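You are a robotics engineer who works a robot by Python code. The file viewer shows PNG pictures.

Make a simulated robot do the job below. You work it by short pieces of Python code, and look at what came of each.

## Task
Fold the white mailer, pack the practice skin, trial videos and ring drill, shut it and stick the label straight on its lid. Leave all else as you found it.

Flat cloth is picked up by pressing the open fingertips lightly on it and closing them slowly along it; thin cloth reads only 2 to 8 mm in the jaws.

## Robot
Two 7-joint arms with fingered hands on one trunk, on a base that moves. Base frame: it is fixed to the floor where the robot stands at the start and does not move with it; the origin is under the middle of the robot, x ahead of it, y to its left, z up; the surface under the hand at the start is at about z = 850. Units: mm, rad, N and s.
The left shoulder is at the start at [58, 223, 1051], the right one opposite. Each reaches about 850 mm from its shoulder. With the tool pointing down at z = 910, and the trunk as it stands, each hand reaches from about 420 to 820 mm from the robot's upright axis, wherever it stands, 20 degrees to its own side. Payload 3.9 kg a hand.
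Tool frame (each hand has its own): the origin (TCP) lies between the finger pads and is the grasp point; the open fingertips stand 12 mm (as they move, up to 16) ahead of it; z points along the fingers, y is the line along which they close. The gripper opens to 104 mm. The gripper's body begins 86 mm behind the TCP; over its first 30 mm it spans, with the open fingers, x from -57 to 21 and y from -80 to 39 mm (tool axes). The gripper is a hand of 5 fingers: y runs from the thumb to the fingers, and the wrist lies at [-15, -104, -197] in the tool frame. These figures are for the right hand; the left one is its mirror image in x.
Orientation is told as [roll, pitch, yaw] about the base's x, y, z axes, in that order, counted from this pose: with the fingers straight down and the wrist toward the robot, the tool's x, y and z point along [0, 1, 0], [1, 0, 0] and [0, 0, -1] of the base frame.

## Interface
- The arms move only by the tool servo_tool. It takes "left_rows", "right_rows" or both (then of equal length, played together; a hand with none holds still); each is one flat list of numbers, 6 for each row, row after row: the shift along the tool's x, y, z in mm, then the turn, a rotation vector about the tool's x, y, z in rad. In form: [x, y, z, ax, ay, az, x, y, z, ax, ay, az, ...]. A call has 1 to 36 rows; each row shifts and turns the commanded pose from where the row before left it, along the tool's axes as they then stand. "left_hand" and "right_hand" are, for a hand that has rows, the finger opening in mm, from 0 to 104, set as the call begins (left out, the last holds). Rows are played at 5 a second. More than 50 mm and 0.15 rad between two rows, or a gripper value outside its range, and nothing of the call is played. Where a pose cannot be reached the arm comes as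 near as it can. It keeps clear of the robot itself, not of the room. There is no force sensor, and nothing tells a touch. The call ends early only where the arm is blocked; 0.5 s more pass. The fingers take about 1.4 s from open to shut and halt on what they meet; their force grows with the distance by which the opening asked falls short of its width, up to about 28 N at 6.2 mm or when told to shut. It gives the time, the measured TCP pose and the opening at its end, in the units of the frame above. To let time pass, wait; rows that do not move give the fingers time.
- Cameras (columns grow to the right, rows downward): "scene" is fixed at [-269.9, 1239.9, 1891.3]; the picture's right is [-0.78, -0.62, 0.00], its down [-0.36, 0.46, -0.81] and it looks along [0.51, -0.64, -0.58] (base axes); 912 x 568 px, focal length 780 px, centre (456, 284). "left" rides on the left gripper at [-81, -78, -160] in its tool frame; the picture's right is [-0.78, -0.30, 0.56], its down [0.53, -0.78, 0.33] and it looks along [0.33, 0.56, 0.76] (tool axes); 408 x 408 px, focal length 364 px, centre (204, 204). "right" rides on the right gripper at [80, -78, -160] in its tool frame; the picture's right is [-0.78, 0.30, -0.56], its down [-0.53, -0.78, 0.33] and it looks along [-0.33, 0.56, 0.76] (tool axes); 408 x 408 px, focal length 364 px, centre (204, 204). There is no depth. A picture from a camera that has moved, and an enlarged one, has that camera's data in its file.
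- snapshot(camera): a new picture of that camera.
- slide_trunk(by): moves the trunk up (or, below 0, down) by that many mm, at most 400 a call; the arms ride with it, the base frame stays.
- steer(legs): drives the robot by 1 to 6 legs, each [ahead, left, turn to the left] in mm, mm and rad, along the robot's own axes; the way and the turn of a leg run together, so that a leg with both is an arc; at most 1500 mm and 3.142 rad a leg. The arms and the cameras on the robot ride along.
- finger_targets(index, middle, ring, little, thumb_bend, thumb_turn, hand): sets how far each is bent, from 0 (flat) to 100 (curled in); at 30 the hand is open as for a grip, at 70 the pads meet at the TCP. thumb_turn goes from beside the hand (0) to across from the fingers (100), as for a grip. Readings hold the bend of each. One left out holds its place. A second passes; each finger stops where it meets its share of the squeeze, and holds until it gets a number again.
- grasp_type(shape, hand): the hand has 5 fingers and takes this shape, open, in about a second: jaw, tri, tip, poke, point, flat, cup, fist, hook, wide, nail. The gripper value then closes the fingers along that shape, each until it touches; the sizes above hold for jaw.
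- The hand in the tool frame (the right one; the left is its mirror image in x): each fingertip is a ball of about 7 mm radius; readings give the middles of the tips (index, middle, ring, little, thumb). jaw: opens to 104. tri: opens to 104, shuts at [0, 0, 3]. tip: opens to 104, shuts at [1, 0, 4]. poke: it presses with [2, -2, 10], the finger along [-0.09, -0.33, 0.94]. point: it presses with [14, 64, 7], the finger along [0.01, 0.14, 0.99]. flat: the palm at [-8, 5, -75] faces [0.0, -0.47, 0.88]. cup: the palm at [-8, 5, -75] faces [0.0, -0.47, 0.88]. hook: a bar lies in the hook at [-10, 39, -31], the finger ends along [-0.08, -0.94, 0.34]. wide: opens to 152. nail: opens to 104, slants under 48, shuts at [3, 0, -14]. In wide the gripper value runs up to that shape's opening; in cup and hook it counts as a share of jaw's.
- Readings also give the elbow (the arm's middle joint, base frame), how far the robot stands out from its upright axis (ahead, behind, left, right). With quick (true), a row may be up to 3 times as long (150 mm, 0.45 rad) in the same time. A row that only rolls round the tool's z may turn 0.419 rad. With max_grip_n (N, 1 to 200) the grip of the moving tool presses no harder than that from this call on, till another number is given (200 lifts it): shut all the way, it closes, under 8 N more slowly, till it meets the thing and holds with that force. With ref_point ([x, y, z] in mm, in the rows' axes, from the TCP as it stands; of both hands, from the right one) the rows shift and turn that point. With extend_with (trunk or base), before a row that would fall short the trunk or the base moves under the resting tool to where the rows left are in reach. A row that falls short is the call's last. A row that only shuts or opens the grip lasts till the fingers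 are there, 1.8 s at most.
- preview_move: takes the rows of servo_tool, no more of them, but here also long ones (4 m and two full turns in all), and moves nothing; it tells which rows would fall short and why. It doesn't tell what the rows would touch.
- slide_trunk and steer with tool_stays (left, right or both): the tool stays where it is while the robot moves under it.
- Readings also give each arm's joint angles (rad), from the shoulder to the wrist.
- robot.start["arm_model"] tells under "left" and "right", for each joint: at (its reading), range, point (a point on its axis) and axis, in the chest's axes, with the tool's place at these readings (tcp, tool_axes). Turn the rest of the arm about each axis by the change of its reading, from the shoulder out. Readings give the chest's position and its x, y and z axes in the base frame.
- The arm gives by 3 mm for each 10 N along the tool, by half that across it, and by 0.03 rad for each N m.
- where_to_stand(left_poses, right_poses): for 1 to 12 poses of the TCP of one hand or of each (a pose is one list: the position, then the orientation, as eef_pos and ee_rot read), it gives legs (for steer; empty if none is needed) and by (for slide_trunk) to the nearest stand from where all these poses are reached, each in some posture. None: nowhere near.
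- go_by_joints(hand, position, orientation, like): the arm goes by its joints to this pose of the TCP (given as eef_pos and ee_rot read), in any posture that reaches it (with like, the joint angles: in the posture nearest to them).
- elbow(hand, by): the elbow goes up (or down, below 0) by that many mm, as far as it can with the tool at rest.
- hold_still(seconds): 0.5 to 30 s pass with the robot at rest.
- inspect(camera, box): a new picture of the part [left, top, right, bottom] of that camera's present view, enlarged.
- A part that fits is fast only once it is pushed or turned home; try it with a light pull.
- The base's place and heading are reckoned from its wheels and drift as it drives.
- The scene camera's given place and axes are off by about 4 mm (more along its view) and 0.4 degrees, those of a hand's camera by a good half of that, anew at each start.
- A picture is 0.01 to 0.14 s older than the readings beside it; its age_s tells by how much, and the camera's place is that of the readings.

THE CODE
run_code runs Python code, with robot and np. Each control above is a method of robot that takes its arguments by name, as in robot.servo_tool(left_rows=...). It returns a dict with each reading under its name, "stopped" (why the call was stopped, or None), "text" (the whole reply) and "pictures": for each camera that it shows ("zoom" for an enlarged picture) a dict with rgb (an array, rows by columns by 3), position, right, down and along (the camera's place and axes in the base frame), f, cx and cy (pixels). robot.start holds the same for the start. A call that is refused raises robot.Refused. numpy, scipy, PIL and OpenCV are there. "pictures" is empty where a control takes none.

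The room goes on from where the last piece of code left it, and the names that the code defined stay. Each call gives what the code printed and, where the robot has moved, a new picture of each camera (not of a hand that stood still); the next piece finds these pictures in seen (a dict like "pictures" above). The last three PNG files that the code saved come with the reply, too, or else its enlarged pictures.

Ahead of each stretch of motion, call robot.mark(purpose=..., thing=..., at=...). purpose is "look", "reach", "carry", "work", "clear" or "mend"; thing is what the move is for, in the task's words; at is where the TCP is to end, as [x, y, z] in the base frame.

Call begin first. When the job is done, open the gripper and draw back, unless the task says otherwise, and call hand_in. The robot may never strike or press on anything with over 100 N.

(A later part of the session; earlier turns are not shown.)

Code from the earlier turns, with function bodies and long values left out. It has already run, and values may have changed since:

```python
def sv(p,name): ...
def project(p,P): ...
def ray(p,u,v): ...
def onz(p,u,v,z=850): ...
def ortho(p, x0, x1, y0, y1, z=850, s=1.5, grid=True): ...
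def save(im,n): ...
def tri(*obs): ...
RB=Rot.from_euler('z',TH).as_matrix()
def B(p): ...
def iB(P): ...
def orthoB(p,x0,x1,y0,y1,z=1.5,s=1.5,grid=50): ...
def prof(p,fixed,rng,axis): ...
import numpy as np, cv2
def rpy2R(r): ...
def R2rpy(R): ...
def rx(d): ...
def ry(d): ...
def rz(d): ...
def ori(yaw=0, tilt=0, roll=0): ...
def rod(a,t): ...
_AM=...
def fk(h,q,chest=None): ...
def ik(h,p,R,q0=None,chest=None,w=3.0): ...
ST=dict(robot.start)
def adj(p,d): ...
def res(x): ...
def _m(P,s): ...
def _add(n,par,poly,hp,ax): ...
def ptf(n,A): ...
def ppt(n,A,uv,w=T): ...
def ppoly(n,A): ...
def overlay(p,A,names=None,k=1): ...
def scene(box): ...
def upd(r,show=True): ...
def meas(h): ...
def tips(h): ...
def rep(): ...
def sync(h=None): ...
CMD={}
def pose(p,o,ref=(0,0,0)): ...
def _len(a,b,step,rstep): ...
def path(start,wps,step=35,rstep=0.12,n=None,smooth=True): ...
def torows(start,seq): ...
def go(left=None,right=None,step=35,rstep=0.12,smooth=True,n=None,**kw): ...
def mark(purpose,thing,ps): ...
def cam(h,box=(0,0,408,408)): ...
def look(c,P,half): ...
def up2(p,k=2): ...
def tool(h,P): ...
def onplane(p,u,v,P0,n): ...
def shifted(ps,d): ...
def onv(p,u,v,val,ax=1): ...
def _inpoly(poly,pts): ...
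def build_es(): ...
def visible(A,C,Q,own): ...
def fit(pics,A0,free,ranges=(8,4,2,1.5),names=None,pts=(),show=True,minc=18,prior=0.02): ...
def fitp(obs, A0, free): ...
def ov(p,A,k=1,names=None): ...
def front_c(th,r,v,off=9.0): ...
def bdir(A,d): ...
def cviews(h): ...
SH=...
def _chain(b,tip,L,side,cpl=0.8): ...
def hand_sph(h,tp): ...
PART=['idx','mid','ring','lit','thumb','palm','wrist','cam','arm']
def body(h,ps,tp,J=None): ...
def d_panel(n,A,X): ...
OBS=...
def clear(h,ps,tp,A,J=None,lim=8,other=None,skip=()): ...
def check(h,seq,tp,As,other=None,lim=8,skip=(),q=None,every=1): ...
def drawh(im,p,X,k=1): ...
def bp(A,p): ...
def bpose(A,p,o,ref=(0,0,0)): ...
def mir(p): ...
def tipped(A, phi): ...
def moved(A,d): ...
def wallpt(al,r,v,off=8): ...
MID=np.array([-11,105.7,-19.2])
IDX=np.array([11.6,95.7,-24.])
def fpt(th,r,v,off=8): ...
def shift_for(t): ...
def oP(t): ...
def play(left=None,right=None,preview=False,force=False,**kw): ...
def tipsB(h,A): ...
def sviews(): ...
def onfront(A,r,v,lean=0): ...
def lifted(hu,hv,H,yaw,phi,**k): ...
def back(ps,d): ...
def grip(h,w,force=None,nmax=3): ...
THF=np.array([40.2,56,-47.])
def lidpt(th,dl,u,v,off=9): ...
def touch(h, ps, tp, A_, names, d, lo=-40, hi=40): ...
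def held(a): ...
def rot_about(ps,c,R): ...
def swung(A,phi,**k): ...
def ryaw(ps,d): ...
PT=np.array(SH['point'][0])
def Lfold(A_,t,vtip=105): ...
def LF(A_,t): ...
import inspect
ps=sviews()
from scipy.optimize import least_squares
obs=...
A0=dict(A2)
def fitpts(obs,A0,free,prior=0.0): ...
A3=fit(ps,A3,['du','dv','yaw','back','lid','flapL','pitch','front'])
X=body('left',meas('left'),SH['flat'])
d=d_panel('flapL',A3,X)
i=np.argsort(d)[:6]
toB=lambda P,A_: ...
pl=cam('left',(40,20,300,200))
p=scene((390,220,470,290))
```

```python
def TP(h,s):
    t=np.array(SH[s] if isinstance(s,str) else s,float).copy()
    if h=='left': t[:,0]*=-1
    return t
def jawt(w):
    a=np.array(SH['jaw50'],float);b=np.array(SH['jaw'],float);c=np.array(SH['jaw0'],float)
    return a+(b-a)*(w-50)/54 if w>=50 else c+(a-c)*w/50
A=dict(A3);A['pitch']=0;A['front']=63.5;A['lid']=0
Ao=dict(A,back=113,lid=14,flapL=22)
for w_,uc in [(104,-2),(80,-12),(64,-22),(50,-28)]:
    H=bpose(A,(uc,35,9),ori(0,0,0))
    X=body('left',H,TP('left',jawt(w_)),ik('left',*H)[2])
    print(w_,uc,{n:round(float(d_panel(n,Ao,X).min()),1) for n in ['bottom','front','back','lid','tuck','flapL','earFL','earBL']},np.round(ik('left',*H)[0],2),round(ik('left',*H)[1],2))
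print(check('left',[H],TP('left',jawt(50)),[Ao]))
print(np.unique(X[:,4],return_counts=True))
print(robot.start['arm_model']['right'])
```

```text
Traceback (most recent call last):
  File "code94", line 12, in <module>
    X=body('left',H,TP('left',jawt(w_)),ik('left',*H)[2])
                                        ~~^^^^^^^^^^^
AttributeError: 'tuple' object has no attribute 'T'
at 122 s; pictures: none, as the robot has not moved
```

```python
print(ori(0,0,0)); print(H)
import dis
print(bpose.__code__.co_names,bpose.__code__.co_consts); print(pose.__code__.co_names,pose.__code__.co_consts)
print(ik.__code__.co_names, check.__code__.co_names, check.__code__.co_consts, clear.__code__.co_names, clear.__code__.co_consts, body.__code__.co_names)
print(type(robot.start['arm_model']), type(rz), type(B), type(RB))
```

```text
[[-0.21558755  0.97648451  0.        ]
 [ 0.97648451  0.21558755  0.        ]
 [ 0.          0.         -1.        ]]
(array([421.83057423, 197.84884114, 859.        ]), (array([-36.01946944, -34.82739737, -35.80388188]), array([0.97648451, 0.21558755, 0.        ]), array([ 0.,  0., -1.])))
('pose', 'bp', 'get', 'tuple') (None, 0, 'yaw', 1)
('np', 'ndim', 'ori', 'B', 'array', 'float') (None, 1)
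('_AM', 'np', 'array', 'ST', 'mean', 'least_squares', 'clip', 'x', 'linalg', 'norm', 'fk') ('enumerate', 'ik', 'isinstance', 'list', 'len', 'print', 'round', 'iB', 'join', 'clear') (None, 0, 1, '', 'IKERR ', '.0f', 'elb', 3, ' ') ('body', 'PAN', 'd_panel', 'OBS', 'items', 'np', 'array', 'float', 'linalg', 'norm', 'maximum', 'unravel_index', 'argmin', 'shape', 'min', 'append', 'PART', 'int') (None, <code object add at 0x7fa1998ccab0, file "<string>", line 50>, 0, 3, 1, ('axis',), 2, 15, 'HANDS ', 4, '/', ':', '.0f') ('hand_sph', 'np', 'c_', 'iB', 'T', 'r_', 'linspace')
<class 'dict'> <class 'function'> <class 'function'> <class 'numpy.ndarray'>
at 122 s; pictures: none, as the robot has not moved
```

```python
for w_,uc in [(104,-2),(80,-12),(64,-22),(50,-28)]:
    H=bpose(A,(uc,35,9),(0,0,0))
    X=body('left',H,TP('left',jawt(w_)),ik('left',*H)[2])
    print(w_,uc,{n:round(float(d_panel(n,Ao,X).min()),1) for n in ['bottom','front','back','lid','tuck','flapL','earFL','earBL']},np.round(ik('left',*H)[0],2),round(ik('left',*H)[1],2))
print(check('left',[H],TP('left',jawt(50)),[Ao]))
print(np.unique(X[:,4],return_counts=True),PART)
print(_AM['right'] if 'right' in _AM else _AM)
```

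```text
104 -2 {'bottom': -4.4, 'front': 2.0, 'back': -9.7, 'lid': -6.8, 'tuck': -13.3, 'flapL': 13.0, 'earFL': 68.3, 'earBL': 24.6} [ 0.6   0.56 -0.72  1.95  0.69 -1.32  0.25] 0.02
80 -12 {'bottom': -4.8, 'front': 1.3, 'back': -4.6, 'lid': 1.4, 'tuck': -5.3, 'flapL': 17.9, 'earFL': 65.1, 'earBL': 27.0} [ 0.58  0.59 -0.71  1.99  0.69 -1.32  0.25] 0.02
64 -22 {'bottom': -5.1, 'front': -2.8, 'back': 8.1, 'lid': 9.4, 'tuck': 3.1, 'flapL': 23.8, 'earFL': 62.2, 'earBL': 33.2} [ 0.55  0.61 -0.7   2.02  0.69 -1.32  0.25] 0.02
50 -28 {'bottom': -5.4, 'front': -3.7, 'back': 17.2, 'lid': 14.2, 'tuck': 8.4, 'flapL': 27.7, 'earFL': 60.0, 'earBL': 38.6} [ 0.54  0.62 -0.69  2.04  0.69 -1.32  0.25] 0.02
0  [ 0.5  0.6 -0.7  2.   0.7 -1.3  0.3] elb [-352.  340.  108.] idx-bottom:-5 mid-bottom:-5 ring-bottom:-1 thumb-bottom:-5 thumb-front:-4 idx-table:-4 mid-table:-4 ring-table:-0 thumb-table:-4
[ 0.53864157  0.62272342 -0.69010552  2.03678857  0.69325768 -1.31858336
  0.25435163]
(array([0., 1., 2., 3., 4., 5., 6., 7., 8.]), array([20, 22, 20, 17, 17, 27,  5, 20, 15])) ['idx', 'mid', 'ring', 'lit', 'thumb', 'palm', 'wrist', 'cam', 'arm']
(array([ 1.84953,  0.3276 , -1.21981,  2.04587, -1.96925,  1.92457,
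       -1.58581]), array([[ 3.830e+01, -1.553e+02,  2.000e-01],
       [ 3.830e+01, -2.248e+02,  0.000e+00],
       [ 1.278e+02, -2.565e+02,  2.570e+01],
       [ 3.403e+02, -3.125e+02,  9.400e+01],
       [ 3.348e+02, -2.194e+02,  1.266e+02],
       [ 2.849e+02, -2.670e+01,  1.780e+02],
       [ 3.249e+02, -2.660e+01,  1.403e+02]]), array([[ 2.99999553e-04, -9.99998510e-01, -1.69999747e-03],
       [ 2.76687995e-01,  1.69992624e-03, -9.60958305e-01],
       [ 9.09930952e-01, -3.22010953e-01,  2.61408892e-01],
       [-3.66011008e-01, -3.27109838e-01,  8.71226203e-01],
       [-2.42908291e-01,  9.37331992e-01,  2.49808526e-01],
       [-6.86011673e-01,  1.61002739e-02, -7.27412377e-01],
       [ 7.27502655e-01,  1.80000657e-03, -6.86102504e-01]]), array([421. , -11.2,   1.2]), array([[-6.000e-04,  9.858e-01,  1.682e-01],
       [ 1.000e+00,  2.000e-04,  2.100e-03],
       [ 2.000e-03,  1.682e-01, -9.858e-01]]), array([[-1.15192,  2.96706],
       [-0.40143,  2.56563],
       [-2.56563,  2.56563],
       [ 0.03491,  2.51327],
       [-2.86234,  2.86234],
       [-2.00713,  2.00713],
       [-3.00197,  3.00197]]))
at 122 s; pictures: none, as the robot has not moved
```

```python
from scipy.spatial.transform import Rotation as Rot
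import time
def dobs(X,names=None):
    out=[]
    for k,bx in OBS.items():
        if names and k not in names: continue
        b=np.array(bx,float);dd=np.maximum(np.maximum(b[:,0]-X[:,:3],X[:,:3]-b[:,1]),0)
        ins=np.minimum(np.max(np.maximum(b[:,0]-X[:,:3],X[:,:3]-b[:,1]),axis=1),0)
        out.append(np.linalg.norm(dd,axis=1)+ins-X[:,3])
    return np.min(out,axis=0)
def refpose(P,R,ref): return (B(P)-R@np.array(ref,float),R)
def optR(h,tp,ref,P,R0,A_,marg,other=None,wr=12,tipr=16,mob=8,Rpref=None,wp=0,free=None,wf=0.3):
    # ref point of the hand at world point P (+ free directions); find the orientation nearest to R0 that keeps the margins
    free=np.zeros((0,3)) if free is None else np.array(free,float)
    def mk(x): return refpose(np.array(P)+x[3:]@free,Rot.from_rotvec(x[:3]).as_matrix()@R0,ref)
    def f(x):
        ps=mk(x);X=body(h,ps,tp);Pc=np.array(P)+x[3:]@free
        far=np.linalg.norm(X[:,:3]-Pc,axis=1);k=np.clip((far-4)/tipr,0,1.)
        r=[wr*x[:3],wf*x[3:]]
        if Rpref is not None: r.append(wp*Rot.from_matrix(ps[1]@Rpref.T).as_rotvec())
        for n,m in marg.items(): r.append(np.maximum(0,m*k-1.0*(1-k)-d_panel(n,A_,X)))
        r.append(np.maximum(0,mob*np.clip(far/60,0.15,1)-dobs(X)))
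        if other is not None:
            D=np.linalg.norm(X[:,None,:3]-other[None,:,:3],axis=2)-X[:,None,3]-other[None,:,3];r.append(np.maximum(0,15-D.min(1)))
        return np.concatenate(r)
    s=least_squares(f,np.zeros(3+len(free)),diff_step=None,x_scale=[.01]*3+[1]*len(free),max_nfev=40)
    return mk(s.x),s.x[3:]
def Rhand(h,a,pn,A_=None):
    # orientation from the hand's long axis a and palm normal pn (blank frame if A_, else world)
    a=np.array(a,float);a/=np.linalg.norm(a);pn=np.array(pn,float);pn-=a*(a@pn);pn/=np.linalg.norm(pn)
    ht=np.array([0,.765,.644]);pt=np.array([0,-.644,.765])
    R=np.c_[a,pn,np.cross(a,pn)]@np.c_[ht,pt,np.cross(ht,pt)].T
    return RB@(rz(A_['yaw']) if A_ else np.eye(3))@R
def desc(ps,A_=None):
    R=RB.T@ps[1]
    if A_: R=rz(A_['yaw']).T@R
    return 'a',np.round(R@[0,.765,.644],2).tolist(),'pn',np.round(R@[0,-.644,.765],2).tolist()
print(desc(CMD['right'],A),desc(CMD['left'],A))
HL=bpose(A,(-18,10,9.5),(0,-1,0));XL=body('left',HL,TP('left',jawt(56)),ik('left',*HL)[2])
def Aback(t,r): 
    el=min(t-27,21+0.25*max(t-65,0)+17) if t>27 else 0
    return dict(A,back=t,lid=max(0,min(44,el+7)*(r-70.5)/r*1.07),flapL=22)
res=[];R=Rhand('right',(-0.1,1,-0.1),(-0.8,0,-0.5),A);t0=time.time()
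for t,r_ in [(113,105),(100,105),(87,105),(74,112),(62,125),(52,140),(43,155),(35,170),(28,180)]:
    At=Aback(t,r_);P=ppt('lid',At,(71.5+r_,-78),-7.5)
    ps,x=optR('right',TP('right','flat'),IDX,P,R,At,{'lid':-1,'flapR':4,'earBR':5,'back':3,'tuck':3,'sideR':5,'innerR':5},XL)
    R=ps[1];res.append((ps,At));print(t,np.round(toB(P,A)),desc(ps,A))
print(time.time()-t0)
check('right',[r[0] for r in res[::-1]],TP('right','flat'),[r[1] for r in res[::-1]],lim=6)
```

```text
('a', [0.56, 0.47, -0.68], 'pn', [-0.53, -0.44, -0.73]) ('a', [0.65, -0.56, -0.51], 'pn', [-0.22, 0.5, -0.84])
113 [ 29. -78.  98.] ('a', [-0.19, 0.96, -0.2], 'pn', [-0.77, -0.27, -0.58])
100 [ 52. -78. 106.] ('a', [-0.29, 0.93, -0.22], 'pn', [-0.78, -0.36, -0.52])
87 [ 76. -78. 107.] ('a', [-0.4, 0.89, -0.22], 'pn', [-0.77, -0.45, -0.45])
74 [ 98. -78. 111.] ('a', [-0.49, 0.85, -0.19], 'pn', [-0.75, -0.52, -0.4])
62 [121. -78. 116.] ('a', [-0.57, 0.81, -0.15], 'pn', [-0.73, -0.58, -0.36])
52 [148. -78. 119.] ('a', [-0.65, 0.75, -0.08], 'pn', [-0.7, -0.64, -0.33])
43 [177. -78. 115.] ('a', [-0.75, 0.66, -0.04], 'pn', [-0.62, -0.72, -0.32])
35 [206. -78. 106.] ('a', [-0.86, 0.5, -0.07], 'pn', [-0.46, -0.84, -0.28])
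28 [230. -78.  88.] ('a', [-0.85, 0.5, -0.14], 'pn', [-0.45, -0.85, -0.28])
2.4334325790405273
0 IKERR 87 [ 1.3  0.3 -1.8  0.2  2.8 -2.  -0.9] elb [-197. -376.  243.] idx-lid:0 thumb-lid:4 thumb-tuck:3
1 IKERR 73 [ 1.3  0.4 -1.7  0.3  2.8 -2.  -0.8] elb [-200. -382.  239.] idx-lid:0 thumb-lid:3 thumb-tuck:6 thumb-flapR:3
2 IKERR 12 [ 1.2  0.3 -1.6  0.2  2.8 -2.  -0.8] elb [-203. -369.  220.] idx-lid:0 thumb-flapR:3
3  [ 0.9  0.5 -0.8  0.9  2.3 -1.7 -0.5] elb [-268. -445.  165.] idx-lid:0 thumb-flapR:4
4  [ 0.7  0.6 -0.6  1.3  2.2 -1.5 -0.3] elb [-313. -466.  135.] idx-lid:0 thumb-flapR:4
5  [ 0.6  0.6 -0.5  1.5  2.  -1.4 -0.2] elb [-346. -473.  115.] idx-lid:0 thumb-flapR:4
6  [ 0.4  0.7 -0.5  1.7  1.9 -1.2 -0.1] elb [-379. -478.  100.] idx-lid:0 mid-lid:5 thumb-flapR:4
7  [ 0.3  0.7 -0.4  1.9  1.7 -1.1  0. ] elb [-414. -481.   88.] idx-lid:0 mid-lid:3 thumb-flapR:4
8  [ 0.1  0.6 -0.4  2.   1.6 -0.9  0. ] elb [-448. -477.   76.] mid-back:6 ring-back:3 idx-lid:0 mid-lid:-0 ring-lid:5 mid-flapR:5 thumb-flapR:4
at 122 s; pictures: none, as the robot has not moved
```

```python
def tryback(shape,ref,a,pn,sched,vc=-78,mf=4):
    res=[];R=Rhand('right',a,pn,A)
    for t,r_ in sched:
        At=Aback(t,r_);P=ppt('lid',At,(71.5+r_,vc),-7.5)
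        ps,x=optR('right',TP('right',shape),ref,P,R,At,{'lid':0,'flapR':mf,'earBR':5,'back':3,'tuck':3,'sideR':5,'innerR':5},XL)
        R=ps[1];res.append((ps,At));print(t,np.round(toB(P,A)),desc(ps,A))
    check('right',[r[0] for r in res[::-1]],TP('right',shape),[r[1] for r in res[::-1]],lim=6)
    return res[::-1]
sched=[(113,105),(100,105),(87,105),(74,112),(62,125),(52,140),(43,155),(35,170),(28,180)]
r1=tryback('point',PT,(-0.3,1,0.1),(-0.6,0,-0.8),sched)
r2=tryback('flat',MID,(-0.15,1,-0.05),(-1,0,0),sched)
```

```text
113 [ 29. -78.  98.] ('a', [-0.42, 0.91, -0.02], 'pn', [-0.51, -0.25, -0.82])
100 [ 52. -78. 106.] ('a', [-0.42, 0.91, -0.02], 'pn', [-0.51, -0.25, -0.82])
87 [ 76. -78. 107.] ('a', [-0.42, 0.91, -0.02], 'pn', [-0.51, -0.25, -0.82])
74 [ 98. -78. 111.] ('a', [-0.42, 0.91, -0.02], 'pn', [-0.51, -0.25, -0.82])
62 [121. -78. 116.] ('a', [-0.42, 0.91, -0.02], 'pn', [-0.51, -0.25, -0.82])
52 [148. -78. 119.] ('a', [-0.42, 0.91, -0.02], 'pn', [-0.51, -0.25, -0.82])
43 [177. -78. 115.] ('a', [-0.42, 0.91, -0.02], 'pn', [-0.51, -0.25, -0.82])
35 [206. -78. 106.] ('a', [-0.42, 0.91, -0.02], 'pn', [-0.51, -0.25, -0.82])
28 [230. -78.  88.] ('a', [-0.47, 0.88, -0.01], 'pn', [-0.63, -0.34, -0.7])
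0 IKERR 8 [ 1.2  0.3 -1.6  0.1 -0.1  1.7  2. ] elb [-205. -373.  218.] idx-lid:-0 idx-tuck:2 thumb-flapR:5
1  [ 1.2  0.6 -1.5  0.8 -0.2  1.3  1.9] elb [-244. -468.  235.] idx-lid:0 idx-tuck:4 idx-flapR:5
2  [ 1.2  0.7 -1.5  1.1 -0.3  1.1  1.9] elb [-262. -492.  238.] idx-lid:0
3  [ 1.2  0.8 -1.5  1.2 -0.3  1.   2. ] elb [-275. -507.  240.] idx-lid:0
4  [ 1.2  0.8 -1.5  1.4 -0.3  0.9  2. ] elb [-285. -516.  239.] idx-lid:0
5  [ 1.1  0.9 -1.5  1.4 -0.3  0.9  1.9] elb [-292. -521.  237.] idx-lid:0
6  [ 1.1  0.9 -1.5  1.5 -0.3  0.8  1.9] elb [-297. -525.  235.] idx-lid:0
7  [ 1.1  0.9 -1.5  1.6 -0.3  0.7  1.9] elb [-302. -529.  234.] idx-lid:0
8  [ 1.1  0.9 -1.5  1.7 -0.3  0.6  1.9] elb [-306. -530.  229.] idx-lid:0 thumb-flapR:4
113 [ 29. -78.  98.] ('a', [-0.24, 0.95, 0.19], 'pn', [-0.77, -0.3, 0.57])
100 [ 52. -78. 106.] ('a', [-0.17, 0.96, 0.21], 'pn', [-0.56, -0.27, 0.78])
87 [ 76. -78. 107.] ('a', [-0.1, 0.97, 0.21], 'pn', [-0.36, -0.24, 0.9])
74 [ 98. -78. 111.] ('a', [-0.05, 0.97, 0.22], 'pn', [-0.15, -0.22, 0.96])
62 [121. -78. 116.] ('a', [-0.01, 0.97, 0.23], 'pn', [0.05, -0.23, 0.97])
52 [148. -78. 119.] ('a', [0.05, 0.97, 0.23], 'pn', [0.26, -0.24, 0.94])
43 [177. -78. 115.] ('a', [0.08, 0.99, 0.15], 'pn', [0.56, -0.17, 0.81])
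35 [206. -78. 106.] ('a', [0.01, 1.0, -0.06], 'pn', [0.95, 0.01, 0.32])
28 [230. -78.  88.] ('a', [-0.08, 0.99, -0.14], 'pn', [0.99, 0.06, -0.14])
0  [ 0.8  1.  -1.1  1.5 -0.3  0.3 -0. ] elb [-349. -546.  202.] mid-lid:-0 ring-lid:-2 ring-tuck:3 mid-flapR:-2 ring-flapR:-2 cam-green:2
1  [ 0.4  0.9 -0.6  1.7 -0.5  0.2 -0.5] elb [-396. -529.  142.] mid-lid:-0 ring-lid:2 mid-flapR:-2 ring-flapR:-2 palm-flapR:5 cam-green:2
2  [ 0.1  0.5 -0.2  1.8 -0.6  0.5 -1.3] elb [-457. -435.   49.] mid-lid:-0 ring-lid:4 mid-flapR:-1 ring-flapR:-2 cam-green:5
3  [ 0.   0.3 -0.1  1.8 -0.7  0.7 -1.6] elb [-477. -394.   29.] mid-lid:0 ring-lid:4 mid-flapR:-1 ring-flapR:-2
4  [ 0.   0.3 -0.1  1.8 -0.8  0.8 -1.8] elb [-486. -386.   26.] mid-lid:0 ring-lid:4 mid-flapR:-0 ring-flapR:-2
5  [-0.   0.3 -0.1  1.8 -0.9  0.9 -1.9] elb [-495. -376.   23.] mid-lid:0 ring-lid:4 mid-flapR:-0 ring-flapR:-2
6  [-0.   0.2 -0.1  1.8 -0.9  1.  -2.1] elb [-502. -364.   20.] mid-lid:0 ring-lid:4 mid-flapR:-0 ring-flapR:-1
7  [-0.1  0.2 -0.1  1.8 -1.   1.1 -2.3] elb [-506. -351.   17.] mid-lid:0 ring-lid:3 mid-flapR:0 ring-flapR:-2
8  [-0.1  0.2 -0.   1.8 -1.1  1.3 -2.5] elb [-507. -342.   16.] mid-lid:0 ring-lid:3 mid-flapR:0 ring-flapR:-2
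at 122 s; pictures: none, as the robot has not moved
```

```python
print([np.shape(x) for x in fk('right',np.array(ST['right_joint angles']))])
RNG={h:np.array(_AM[h][5]) for h in('left','right')}
print(RNG['left'].round(2).tolist())
def optQ(h,tp,ref,P,q0,A_,marg,other=None,wq=8,tipr=16,mob=8,Rpref=None,wp=0,free=None,wf=0.3,extra=None,jm=0.22,chest=None):
    free=np.zeros((0,3)) if free is None else np.array(free,float);ref=np.array(ref,float)
    lo=RNG[h][:,0]+jm;hi=RNG[h][:,1]-jm;lo=lo.copy();lo[3]=0.55
    def f(x):
        q=x[:7];p_,R,J=fk(h,q) if chest is None else fk(h,q,chest);ps=(p_,R);X=body(h,ps,tp,J);Pc=np.array(P)+x[7:]@free
        far=np.linalg.norm(X[:,:3]-Pc,axis=1);k=np.clip((far-4)/tipr,0,1.)
        r=[5*(iB(p_+R@ref)-Pc),wq*(q-q0),wf*x[7:],100*np.maximum(0,lo-q),100*np.maximum(0,q-hi)]
        if Rpref is not None: r.append(wp*Rot.from_matrix(R@Rpref.T).as_rotvec())
        for n,m in marg.items(): r.append(np.maximum(0,m*k-1.0*(1-k)-d_panel(n,A_,X)))
        r.append(np.maximum(0,mob*np.clip(far/60,0.15,1)-dobs(X)))
        if other is not None:
            D=np.linalg.norm(X[:,None,:3]-other[None,:,:3],axis=2)-X[:,None,3]-other[None,:,3];r.append(np.maximum(0,18-D.min(1)))
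        if extra: r.append(np.atleast_1d(extra(ps,X,q)))
        return np.concatenate(r)
    s=least_squares(f,np.r_[q0,np.zeros(len(free))],x_scale=[.01]*7+[1]*len(free),max_nfev=40)
    q=s.x[:7];p_,R,J=fk(h,q) if chest is None else fk(h,q,chest)
    return refpose(np.array(P)+s.x[7:]@free,R,ref),q,s.x[7:]
q=np.array([0.1,0.6,-0.4,2.0,1.6,-0.9,0.]);res=[]
Rp=Rhand('right',(-0.3,0.95,-0.05),(-0.55,-0.2,-0.8),A)
for t,r_ in [(113,105),(100,105),(87,105),(74,110),(62,120),(52,132),(43,144),(35,155),(28,165)]:
    At=Aback(t,r_);P=ppt('lid',At,(71.5+r_,-80),-7.5)
    ps,q,x=optQ('right',TP('right','point'),PT,P,q,At,{'lid':0,'flapR':4,'earBR':5,'back':3,'tuck':3,'sideR':5,'innerR':5},XL,Rpref=Rp,wp=20)
    res.append((ps,At));print(t,np.round(toB(P,A)),desc(ps,A),q.round(2))
res=res[::-1]
check('right',[r[0] for r in res],TP('right','point'),[r[1] for r in res],lim=6,q=q)
```

```text
[(3,), (3, 3), (7, 3), (7, 3)]
[[-1.15, 2.97], [-0.4, 2.57], [-2.57, 2.57], [0.03, 2.51], [-2.86, 2.86], [-2.01, 2.01], [-3.0, 3.0]]
Traceback (most recent call last):
  File "code99", line 25, in <module>
    ps,q,x=optQ('right',TP('right','point'),PT,P,q,At,{'lid':0,'flapR':4,'earBR':5,'back':3,'tuck':3,'sideR':5,'innerR':5},XL,Rpref=Rp,wp=20)
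           ~~~~^^^^^^^^^^^^^^^^^^^^^^^^^^^^^^^^^^^^^^^^^^^^^^^^^^^^^^^^^^^^^^^^^^^^^^^^^^^^^^^^^^^^^^^^^^^^^^^^^^^^^^^^^^^^^^^^^^^^^^^^^^^^^^
  File "code99", line 18, in optQ
    s=least_squares(f,np.r_[q0,np.zeros(len(free))],x_scale=[.01]*7+[1]*len(free),max_nfev=40)
  File "code99", line 8, in f
    q=x[:7];p_,R,J=fk(h,q) if chest is None else fk(h,q,chest);ps=(p_,R);X=body(h,ps,tp,J);Pc=np.array(P)+x[7:]@free
            ^^^^^^
ValueError: too many values to unpack (expected 3)
at 122 s; pictures: none, as the robot has not moved
```

```python
def optQ(h,tp,ref,P,q0,A_,marg,other=None,wq=8,tipr=16,mob=8,Rpref=None,wp=0,free=None,wf=0.3,extra=None,jm=0.22,chest=None):
    free=np.zeros((0,3)) if free is None else np.array(free,float);ref=np.array(ref,float);q0=np.array(q0,float)
    lo=RNG[h][:,0]+jm;hi=RNG[h][:,1]-jm;lo=lo.copy();lo[3]=0.55
    def f(x):
        q=x[:7];p_,R,J,_=fk(h,q,chest);ps=(p_,R);X=body(h,ps,tp,J);Pc=np.array(P)+x[7:]@free
        far=np.linalg.norm(X[:,:3]-Pc,axis=1);k=np.clip((far-4)/tipr,0,1.)
        r=[5*(iB(p_+R@ref)-Pc),wq*(q-q0),wf*x[7:],100*np.maximum(0,lo-q),100*np.maximum(0,q-hi)]
        if Rpref is not None: r.append(wp*Rot.from_matrix(R@Rpref.T).as_rotvec())
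        for n,m in marg.items(): r.append(np.maximum(0,m*k-1.0*(1-k)-d_panel(n,A_,X)))
        r.append(np.maximum(0,mob*np.clip(far/60,0.15,1)-dobs(X)))
        if other is not None:
            D=np.linalg.norm(X[:,None,:3]-other[None,:,:3],axis=2)-X[:,None,3]-other[None,:,3];r.append(np.maximum(0,18-D.min(1)))
        if extra: r.append(np.atleast_1d(extra(ps,X,q)))
        return np.concatenate(r)
    s=least_squares(f,np.r_[q0,np.zeros(len(free))],x_scale=[.01]*7+[1]*len(free),max_nfev=40)
    q=s.x[:7];p_,R,J,_=fk(h,q,chest)
    return refpose(np.array(P)+s.x[7:]@free,R,ref),q,s.x[7:]
q=np.array([0.1,0.6,-0.4,2.0,1.6,-0.9,0.]);res=[]
Rp=Rhand('right',(-0.3,0.95,-0.05),(-0.55,-0.2,-0.8),A)
for t,r_ in [(113,105),(100,105),(87,105),(74,110),(62,120),(52,132),(43,144),(35,155),(28,165)]:
    At=Aback(t,r_);P=ppt('lid',At,(71.5+r_,-80),-7.5)
    ps,q,x=optQ('right',TP('right','point'),PT,P,q,At,{'lid':0,'flapR':4,'earBR':5,'back':3,'tuck':3,'sideR':5,'innerR':5},XL,Rpref=Rp,wp=20)
    res.append((ps,At));print(t,np.round(toB(P,A)),desc(ps,A),q.round(2))
res=res[::-1]
check('right',[r[0] for r in res],TP('right','point'),[r[1] for r in res],lim=6,q=q)
```

```text
113 [ 29. -80.  98.] ('a', [0.38, 0.92, 0.04], 'pn', [-0.73, 0.33, -0.59]) [-0.28  0.15 -0.22  2.2   0.98 -0.59  0.08]
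100 [ 52. -80. 106.] ('a', [0.6, 0.77, 0.23], 'pn', [-0.48, 0.57, -0.67]) [-0.33  0.08 -0.34  2.1   0.86 -0.14 -0.1 ]
87 [ 76. -80. 107.] ('a', [0.19, 0.98, 0.02], 'pn', [-0.43, 0.1, -0.9]) [ 0.02  0.51 -0.29  2.11  1.12 -0.61 -0.11]
74 [ 99. -80. 109.] ('a', [0.19, 0.98, 0.05], 'pn', [-0.53, 0.15, -0.83]) [ 0.05  0.5  -0.26  2.01  1.35 -0.6  -0.22]
62 [121. -80. 111.] ('a', [0.21, 0.97, 0.14], 'pn', [-0.6, 0.24, -0.77]) [ 0.05  0.42 -0.19  1.9   1.58 -0.62 -0.42]
52 [146. -80. 111.] ('a', [0.28, 0.93, 0.22], 'pn', [-0.7, 0.36, -0.61]) [ 0.04  0.3  -0.12  1.79  1.76 -0.65 -0.51]
43 [171. -80. 105.] ('a', [0.56, 0.78, 0.28], 'pn', [-0.38, 0.54, -0.75]) [-0.06  0.12 -0.12  1.86  1.44 -0.32 -0.64]
35 [196. -80.  94.] ('a', [0.48, 0.87, 0.02], 'pn', [-0.32, 0.2, -0.93]) [ 0.06  0.13  0.01  1.96  0.85 -0.77 -0.26]
28 [218. -80.  79.] ('a', [-0.19, 0.78, -0.6], 'pn', [-0.24, -0.63, -0.74]) [ 0.83  0.33 -0.2   1.28  1.09 -1.7  -0.52]
0  [ 1.   0.6 -0.6  1.3  1.5 -1.4 -0.4] elb [-264. -456.  183.] idx-lid:-7 thumb-lid:5 mid-flapR:1 thumb-flapR:0
1  [ 0.1  0.3 -0.1  2.   0.8 -0.6 -0.1] elb [-463. -375.   25.] idx-lid:-8 thumb-lid:4 idx-flapR:-3 mid-flapR:-9 ring-flapR:-1 thumb-flapR:-4 palm-flapR:-1
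2  [ 0.   0.4 -0.4  1.9  1.  -0.   0. ] elb [-483. -410.   35.] idx-lid:-6 thumb-lid:1 mid-earBR:6 idx-flapR:-9 mid-flapR:-5 thumb-flapR:-1 palm-flapR:-6
3  [ 0.5  0.9 -1.   1.8  0.8  0.3  0.9] elb [-389. -531.  148.] idx-lid:0 thumb-lid:5 mid-earBR:5 idx-flapR:3 mid-flapR:1 thumb-flapR:-6 palm-flapR:-3
4  [ 0.5  0.9 -1.   1.9  0.7  0.2  0.8] elb [-393. -543.  162.] idx-lid:0 thumb-lid:6 mid-earBR:4 idx-flapR:4 mid-flapR:1 thumb-flapR:-6 palm-flapR:-3
5  [ 0.5  1.  -1.   2.   0.7 -0.   0.8] elb [-402. -545.  161.] idx-lid:0 thumb-lid:6 mid-earBR:4 idx-flapR:6 mid-flapR:1 thumb-flapR:-6 palm-flapR:-1
6  [ 0.3  0.9 -0.8  2.1  0.5 -0.2  0.8] elb [-419. -537.  141.] idx-lid:0 thumb-lid:6 mid-earBR:4 mid-flapR:1 thumb-flapR:-6 palm-flapR:-0
7  [-0.3  0.2 -0.4  2.1  0.2 -0.1  0.6] elb [-584. -333.   26.] idx-lid:0 lit-earBR:5 palm-earBR:6 idx-flapR:-9
8  [-0.1  0.5 -0.5  2.2  0.5 -0.3  0.8] elb [-529. -437.   48.] idx-lid:0 thumb-lid:4 lit-earBR:1 palm-earBR:4 idx-flapR:2 mid-flapR:-1 thumb-flapR:-5 palm-flapR:-1
at 122 s; pictures: none, as the robot has not moved
```

```python
res=[];Rp=r1[-1][0][1]
q=ik('right',*r1[-1][0],q0=np.array([0.1,0.6,-0.4,2.0,1.6,-0.9,0.]))[0];print(q.round(2))
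for t,r_ in [(113,105),(100,105),(87,105),(74,110),(62,120),(52,132),(43,144),(35,155),(28,165)]:
    At=Aback(t,r_);P=ppt('lid',At,(71.5+r_,-80),-7.5)
    q=ik('right',*refpose(P,Rp,PT),q0=q)[0]
    ps,q,x=optQ('right',TP('right','point'),PT,P,q,At,{'lid':0,'flapR':4,'earBR':5,'back':3,'tuck':3,'sideR':5,'innerR':5},XL,Rpref=Rp,wp=30,wq=3)
    res.append((ps,At));print(t,np.round(toB(P,A)),desc(ps,A),q.round(2));Rp=ps[1]
res=res[::-1]
check('right',[r[0] for r in res],TP('right','point'),[r[1] for r in res],lim=6,q=q)
```

```text
[ 0.36  0.48 -0.37  1.69  1.81 -1.19 -0.59]
113 [ 29. -80.  98.] ('a', [-0.42, 0.91, -0.03], 'pn', [-0.51, -0.26, -0.82]) [ 0.36  0.49 -0.37  1.69  1.82 -1.19 -0.59]
100 [ 52. -80. 106.] ('a', [-0.42, 0.91, -0.03], 'pn', [-0.51, -0.26, -0.82]) [ 0.41  0.5  -0.36  1.62  1.85 -1.23 -0.61]
87 [ 76. -80. 107.] ('a', [-0.42, 0.91, -0.03], 'pn', [-0.51, -0.26, -0.82]) [ 0.47  0.5  -0.36  1.53  1.88 -1.27 -0.64]
74 [ 99. -80. 109.] ('a', [-0.42, 0.91, -0.03], 'pn', [-0.51, -0.26, -0.82]) [ 0.53  0.5  -0.37  1.44  1.9  -1.31 -0.68]
62 [121. -80. 111.] ('a', [-0.42, 0.91, -0.03], 'pn', [-0.51, -0.26, -0.82]) [ 0.59  0.5  -0.37  1.35  1.93 -1.34 -0.72]
52 [146. -80. 111.] ('a', [-0.42, 0.91, -0.03], 'pn', [-0.51, -0.26, -0.82]) [ 0.66  0.49 -0.39  1.23  1.95 -1.38 -0.77]
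43 [171. -80. 105.] ('a', [-0.42, 0.91, -0.03], 'pn', [-0.51, -0.26, -0.82]) [ 0.73  0.48 -0.42  1.07  1.97 -1.43 -0.84]
35 [196. -80.  94.] ('a', [-0.42, 0.91, -0.02], 'pn', [-0.51, -0.26, -0.82]) [ 0.82  0.45 -0.45  0.87  1.98 -1.49 -0.95]
28 [218. -80.  79.] ('a', [-0.42, 0.91, -0.04], 'pn', [-0.61, -0.32, -0.72]) [ 0.95  0.39 -0.49  0.55  1.98 -1.6  -0.97]
0  [ 1.   0.4 -0.5  0.6  2.  -1.6 -1. ] elb [-242. -402.  168.] idx-lid:-1 idx-tuck:2 idx-flapR:1 thumb-flapR:3
1  [ 0.8  0.5 -0.5  0.9  2.  -1.5 -0.9] elb [-272. -422.  142.] idx-lid:0 idx-flapR:4
2  [ 0.7  0.5 -0.4  1.1  2.  -1.4 -0.8] elb [-293. -432.  127.] idx-lid:0
3  [ 0.7  0.5 -0.4  1.2  2.  -1.4 -0.8] elb [-311. -437.  114.] idx-lid:0
4  [ 0.6  0.5 -0.4  1.3  1.9 -1.3 -0.7] elb [-328. -439.  103.] idx-lid:0
5  [ 0.5  0.5 -0.4  1.4  1.9 -1.3 -0.7] elb [-342. -439.   93.] idx-lid:0
6  [ 0.5  0.5 -0.4  1.5  1.9 -1.3 -0.6] elb [-356. -439.   85.] idx-lid:0
7  [ 0.4  0.5 -0.4  1.6  1.9 -1.2 -0.6] elb [-370. -438.   77.] idx-lid:0
8  [ 0.4  0.5 -0.4  1.7  1.8 -1.2 -0.6] elb [-385. -436.   69.] idx-lid:0 thumb-flapR:4
at 122 s; pictures: none, as the robot has not moved
```

```python
c0=np.array([143,129,120.]);L0=CMD['left']
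def arcshift(deg,dv=0):
    a=np.radians(deg);x,z=c0[0]-71.5,c0[2]-0.8
    d=np.array([x*np.cos(a)-z*np.sin(a)-x,dv,x*np.sin(a)+z*np.cos(a)-z])
    return shifted(L0,rz(A['yaw'])@d)
sq=[arcshift(6),arcshift(12),arcshift(17,2),arcshift(17,2),arcshift(8,3),arcshift(-4,6),arcshift(-15,12),arcshift(-21,30),arcshift(-23,60),arcshift(-15,85)]
check('left',sq[-4:],TP('left','flat'),[dict(A,back=33,flapL=24)]*4,lim=10)
mark('work','white mailer: fold the back wall up',sq[2])
R1=shifted(CMD['right'],(0,0,-4))
r=play(left=sq,right=[R1])
```

```text
0  [ 1.3  0.2 -0.7  0.3  1.6 -1.3 -1.7] elb [-183.  219.  271.] idx-flapL:-5 mid-flapL:-3
1 IKERR 16 [ 1.4  0.2 -0.7  0.1  1.6 -1.3 -1.8] elb [-179.  209.  281.] idx-flapL:5
2 IKERR 36 [ 1.4  0.2 -0.7  0.1  1.6 -1.3 -1.8] elb [-181.  217.  281.] 
3 IKERR 42 [ 1.4  0.3 -0.7  0.1  1.6 -1.3 -1.8] elb [-182.  230.  288.] 
PREVIEW: left hand would fall short: row 8, 9, 10 (row 8: the arm is stretched; short by 21.0 mm and 0.0 rad; the last pose is in reach with the trunk moved by -150.0 mm; with extend_with the robot looks for a place from which the rows are in reach)

Traceback (most recent call last):
  File "code102", line 10, in <module>
    r=play(left=sq,right=[R1])
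  File "code51", line 11, in play
    if not preview: raise RuntimeError('not in reach; nothing moved')
                    ^^^^^^^^^^^^^^^^^^^^^^^^^^^^^^^^^^^^^^^^^^^^^^^^^
RuntimeError: not in reach; nothing moved
at 122 s; pictures: scene
```

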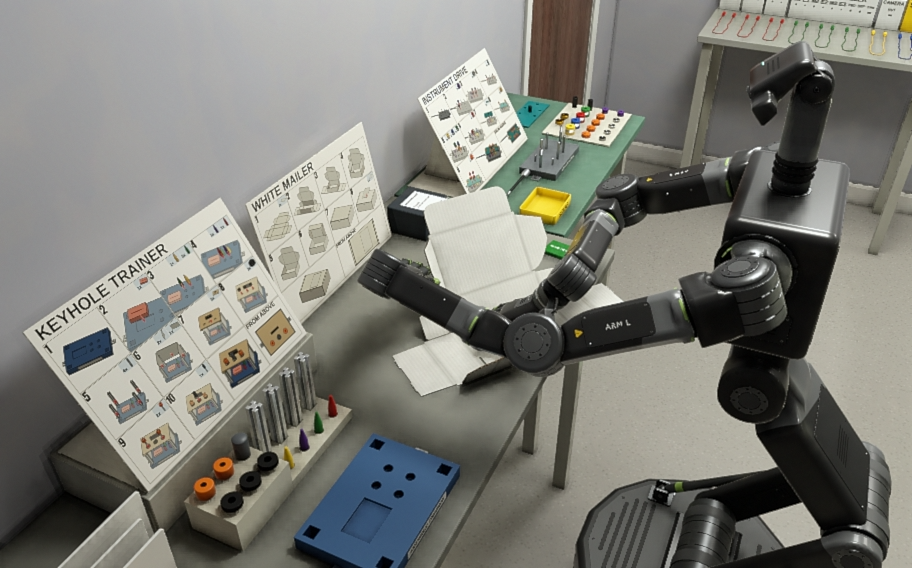

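```python
def yawabout(ps,ref,deg):
    c=iB(ps[0]+ps[1]@np.array(ref,float));return rot_about(ps,c,rz(deg))
LI=mir(IDX)
a=arcshift(-13,10)
sq=[arcshift(6),arcshift(12),arcshift(17,2),arcshift(17,2),arcshift(8,3),arcshift(-3,6),yawabout(a,LI,3),
    yawabout(shifted(a,(0,18,-14)),LI,9),yawabout(shifted(a,(-6,42,-18)),LI,15),yawabout(shifted(a,(-20,65,-8)),LI,21)]
check('left',sq[-5:],TP('left','flat'),[dict(A,back=b_,flapL=f_) for b_,f_ in [(45,35),(36,28),(30,24),(30,24),(30,24)]],lim=10)
play(left=sq,right=[R1],preview=True)
```

```text
0  [ 1.2  0.4 -0.8  0.7  1.6 -1.3 -1.5] elb [-207.  273.  241.] idx-flapL:-8 mid-flapL:5
1  [ 1.2  0.4 -0.8  0.6  1.6 -1.3 -1.5] elb [-201.  259.  242.] idx-flapL:-8 mid-flapL:1
2  [ 1.1  0.5 -0.8  0.8  1.6 -1.2 -1.4] elb [-223.  290.  218.] idx-flapL:-1 mid-flapL:4
3  [ 1.1  0.6 -0.8  1.   1.6 -1.1 -1.2] elb [-248.  323.  203.] 
4  [ 1.   0.7 -0.8  1.2  1.5 -1.1 -1. ] elb [-278.  358.  199.] 
PREVIEW: every row is in reach
at 122 s; pictures: scene
```

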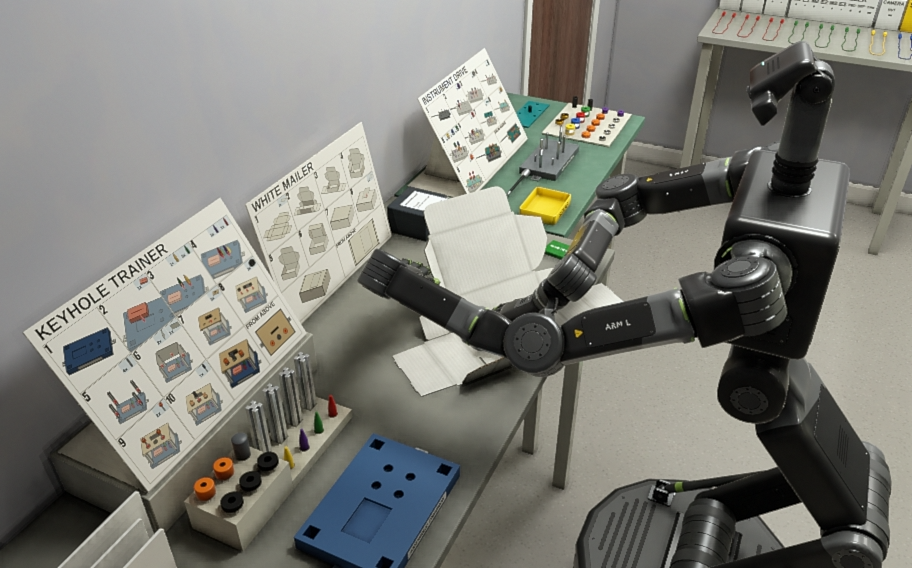

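```python
mark('work','white mailer: fold the back wall up',sq[2])
r=play(left=sq,right=[R1])
ps=sviews();A4=fit(ps,dict(A,back=28,flapL=24),['du','dv','yaw','back','lid','flapL','front'],ranges=(16,10,6,3,2,1.5))
p=scene((330,150,660,420));save(ov(p,A4),'s0.png')
```

```text
NOTE ["left joints allow a turn about the tool's z of: [1.047, -3.665]", "right joints allow a turn about the tool's z of: [1.222, -2.793]"]
t 124.9
left [ 95.  180.8  55.1] flat 0.0  err [-1.4  0.5  0.5] [ 0.4 -0.1 -0.1] q [ 0.94  0.66 -0.69  1.23  1.44 -1.1  -0.98] elb [-280.  352.  188.]
right [-91.   50.4  -9.7] flat 96.1  err [2.6 0.3 1.9] [ 0.5 -1.5  0.1] q [ 1.18  0.03 -1.6   1.62  0.52 -1.53  1.55] elb [-199. -277.  206.]
{'du': -81.1, 'dv': 9.1, 'yaw': -35.8, 'back': 20.0, 'lid': 19.7, 'flapL': 27.9, 'front': 61.1} n 265 inl 231 med 0.25
at 125 s; pictures: scene, left, s0.png
```

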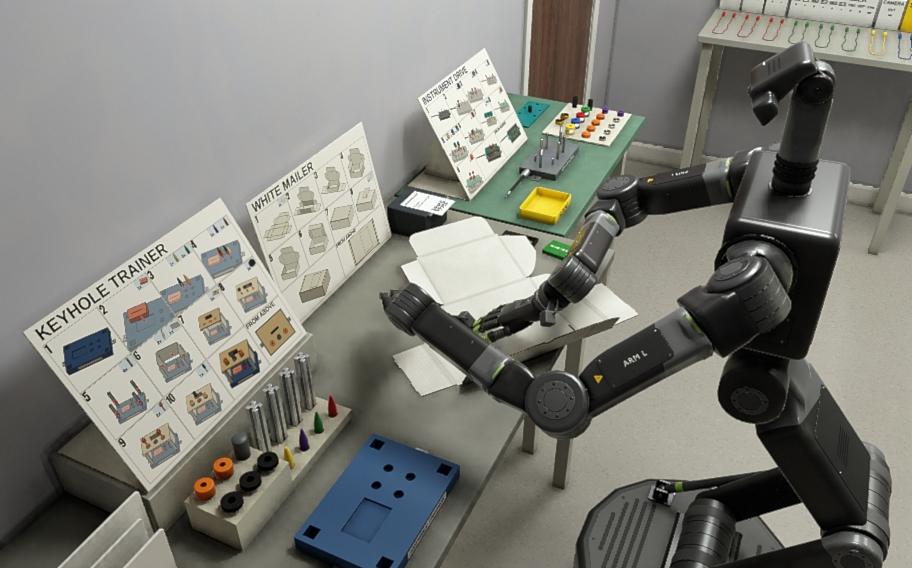

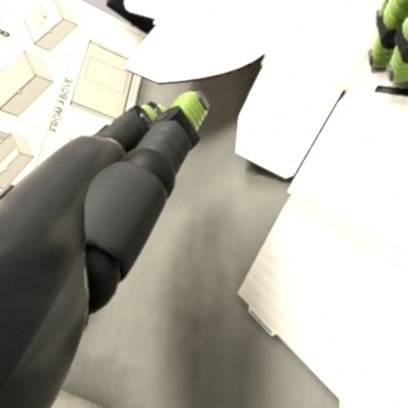

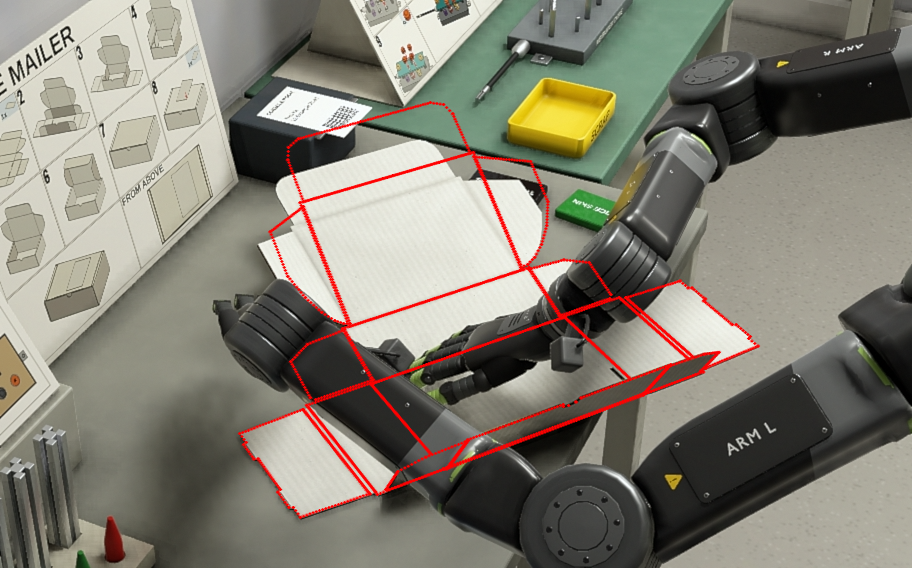

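```python
A4=fit(ps,dict(A,back=20,lid=0,flapL=5),['du','dv','yaw','back','lid','flapL','front'],ranges=(10,6,3,2,1.5))
save(ov(p,A4),'s0.png')
print(ST['left_bend'],ST['left_fingertips'],ST['left_width'],ST['left_shape']);print(r['text'][:1500])
```

```text
{'du': -81.3, 'dv': 9.1, 'yaw': -35.8, 'back': 20.6, 'lid': -2.6, 'flapL': 25.3, 'front': 61.2} n 441 inl 405 med 0.27
[0.0, 0.0, 1.0, 1.0, 32.0, 0.0] [[-11.7, 96.1, -23.2], [11.7, 105.9, -18.7], [33.4, 96.7, -23.7], [54.6, 75.5, -36.5], [-41.0, 55.7, -47.1]] 0.0 flat
t: 124.9
left_eef_pos: [545.2, 370.6, 905.1]
left_ee_rot: [0.212, -0.149, -0.906]
left_width: 0.0
left_shape: flat
left_bend: [0.0, 0.0, 1.0, 1.0, 32.0, 0.0]
left_fingertips: [[-11.7, 96.1, -23.2], [11.7, 105.9, -18.7], [33.4, 96.7, -23.7], [54.6, 75.5, -36.5], [-41.0, 55.7, -47.1]]
left_joint angles: [0.941, 0.661, -0.686, 1.229, 1.436, -1.1, -0.984]
left_elbow: [141.7, 456.8, 1038.0]
right_eef_pos: [391.7, 203.1, 840.3]
right_ee_rot: [0.006, 0.025, 0.287]
right_width: 96.1
right_shape: flat
right_bend: [0.0, 0.0, 0.0, 1.0, 70.0, 0.0]
right_fingertips: [[12.9, 96.4, -24.8], [-10.7, 106.5, -20.6], [-31.6, 99.1, -24.1], [-55.5, 74.4, -35.5], [39.5, 57.1, -47.1]]
right_joint angles: [1.178, 0.031, -1.599, 1.621, 0.525, -1.529, 1.553]
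right_elbow: [356.4, -140.1, 1056.5]
left joints allow a turn about the tool's z of: [1.047, -3.665]
right joints allow a turn about the tool's z of: [1.222, -2.793]
trunk travel left (down, up): [-305.0, 87.0]
robot x, y, heading: [-1.3, -0.4, 0.214]
stands out: [693.0, 365.0, 493.0, 280.0]
chest position: [-20.3, -3.7, 1189.9]
chest axes: [[0.9758, 0.2167, -0.0298], [-0.2169, 0.9762, -0.0012], [0.0288, 0.0076, 0.9996]]
at 125 s; pictures: s0.png
```

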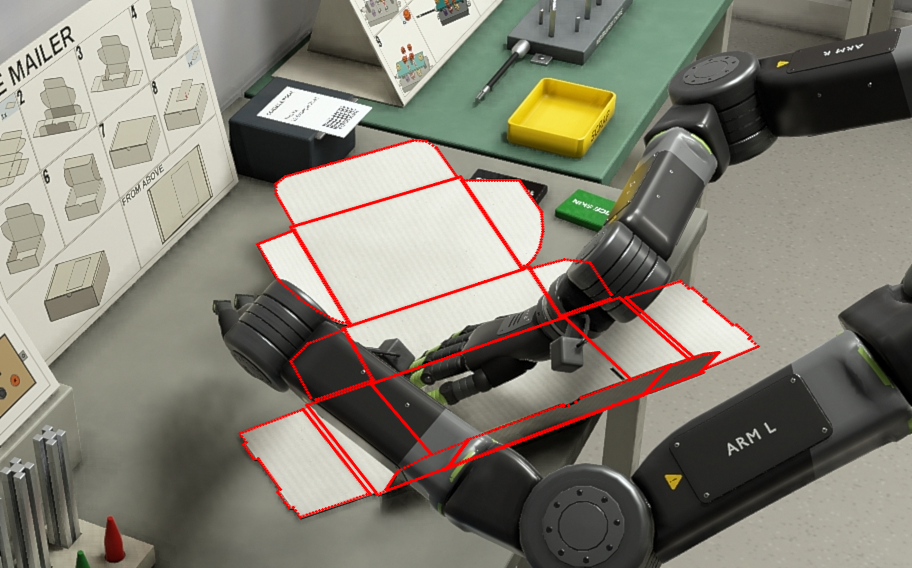

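```python
A=dict(A4);A['pitch']=0
def Aback(t,r): 
    return dict(A,back=t,lid=np.interp(t,[20,28,62,113],[-2.6,3,10,14]))
mg={'lid':0,'flapR':4,'earBR':5,'back':3,'tuck':3,'sideR':5,'innerR':5}
q28=ik('right',*res[0][0],q0=np.array([0.95,0.39,-0.49,0.55,1.98,-1.6,-0.97]))[0]
for r_,vc,a,pn in [(165,-85,(-0.42,0.91,0),(-0.6,-0.3,-0.72)),(195,-92,(-0.3,0.95,0),(-0.6,-0.3,-0.72)),(225,-88,(-0.05,1,0),(-0.4,0,-0.9)),(235,-88,(0.1,1,-0.05),(-0.1,0,-1)),(250,-85,(0.3,1,-0.05),(-0.1,0,-1))]:
    At=Aback(20,r_);P=ppt('lid',At,(71.5+r_,vc),-7.5);Rp=Rhand('right',a,pn,A)
    q=ik('right',*refpose(P,Rp,PT),q0=q28)[0]
    ps_,q,x=optQ('right',TP('right','point'),PT,P,q,At,dict(mg,tuck=0 if r_>205 else 3),XL,Rpref=Rp,wp=10,wq=3)
    print(r_,np.round(toB(P,A)),desc(ps_,A),q.round(2));check('right',[ps_],TP('right','point'),[At],lim=8,q=q)
```

```text
165 [230. -85.  46.] ('a', [-0.47, 0.88, -0.09], 'pn', [0.03, -0.09, -1.0]) [ 0.95  0.37 -0.38  0.55  1.79 -1.53 -1.68]
0  [ 1.   0.4 -0.4  0.5  1.8 -1.5 -1.7] elb [-242. -402.  171.] idx-lid:-6 idx-flapR:2 thumb-flapR:-0
195 [259. -92.  55.] ('a', [-0.31, 0.88, -0.35], 'pn', [-0.92, -0.37, -0.1]) [ 0.97  0.42 -0.44  0.55  1.79 -1.62 -0.18]
0  [ 1.   0.4 -0.6  0.6  1.9 -1.6 -0.2] elb [-244. -419.  181.] idx-lid:0 idx-tuck:1 idx-flapR:5 thumb-flapR:6 lit-videos:8 palm-videos:7
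225 [288. -88.  64.] ('a', [-0.02, 0.98, -0.21], 'pn', [-0.13, -0.21, -0.97]) [ 0.68  0.52 -0.29  1.17  1.58 -1.11 -0.98]
0  [ 0.7  0.5 -0.3  1.2  1.6 -1.1 -1. ] elb [-310. -447.  123.] idx-tuck:-7
235 [297. -88.  67.] ('a', [0.11, 0.98, -0.14], 'pn', [-0.01, -0.14, -0.99]) [ 0.57  0.53 -0.24  1.31  1.51 -0.93 -1.  ]
0  [ 0.6  0.5 -0.2  1.3  1.5 -0.9 -1. ] elb [-336. -446.  103.] idx-tuck:-7
250 [312. -85.  71.] ('a', [0.29, 0.95, -0.11], 'pn', [-0.05, -0.1, -0.99]) [ 0.48  0.52 -0.23  1.44  1.32 -0.76 -0.75]
0  [ 0.5  0.5 -0.2  1.4  1.3 -0.8 -0.8] elb [-355. -445.   90.] idx-tuck:-7
at 125 s; pictures: none, as the robot has not moved
```

```python
At=Aback(20,0)
mg2={'lid':3,'flapR':3,'earBR':4,'back':3,'tuck':3,'sideR':5,'innerR':5}
sol=[]
for r_,vc,w_,a,pn in [(175,-85,25,(-0.2,0.97,0.0),(-0.6,-0.1,-0.8)),(190,-85,30,(-0.2,0.97,0),(-0.7,-0.15,-0.7)),(190,-85,35,(-0.1,1,-0.1),(-0.85,-0.1,-0.5)),(200,-85,25,(0,1,0),(-0.3,0,-0.95))]:
    P=bp(A,(71.5+r_*0.945,vc,w_));Rp=Rhand('right',a,pn,A)
    q=ik('right',*refpose(P,Rp,PT),q0=q28)[0]
    ps_,q,x=optQ('right',TP('right','point'),PT,P,q,At,mg2,XL,Rpref=Rp,wp=15,wq=3,free=[(0,0,1),bdir(A,(1,0,0))],wf=0.1,mob=7)
    sol.append((ps_,q));print(r_,np.round(toB(iB(ps_[0]+ps_[1]@PT),A)),desc(ps_,A),q.round(2));check('right',[ps_],TP('right','point'),[At],lim=8,q=q)
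```

```text
175 [261. -85.  22.] ('a', [-0.2, 0.83, -0.52], 'pn', [-0.47, -0.55, -0.69]) [ 0.93  0.48 -0.54  0.88  1.53 -1.4  -0.61]
0  [ 1.   0.5 -0.7  0.9  1.6 -1.3 -0.6] elb [-256. -440.  179.] idx-lid:6 idx-tuck:1 ring-videos:5 lit-videos:5
190 [238. -85.   9.] ('a', [-0.37, 0.71, -0.6], 'pn', [-0.41, -0.71, -0.58]) [ 1.11  0.35 -0.66  0.55  1.5  -1.58 -0.76]
0  [ 1.2  0.4 -0.9  0.5  1.7 -1.5 -0.8] elb [-215. -398.  217.] idx-lid:0 idx-tuck:2 idx-flapR:3 thumb-flapR:3 idx-table:1 lit-videos:5
190 [247. -85.  43.] ('a', [-0.27, 0.92, -0.27], 'pn', [-0.1, -0.31, -0.95]) [ 0.81  0.48 -0.4   0.96  1.65 -1.33 -1.15]
0  [ 0.8  0.5 -0.5  1.   1.7 -1.3 -1.2] elb [-278. -438.  149.] idx-lid:-7 idx-tuck:5 idx-flapR:-0 thumb-flapR:-3
200 [297. -85.  40.] ('a', [0.01, 0.98, -0.22], 'pn', [-0.26, -0.21, -0.94]) [ 0.69  0.48 -0.26  1.06  1.56 -1.13 -0.95]
0  [ 0.7  0.5 -0.3  1.1  1.6 -1.1 -0.9] elb [-304. -434.  120.] idx-tuck:2 mid-videos:7 ring-videos:6
at 125 s; pictures: none, as the robot has not moved
```

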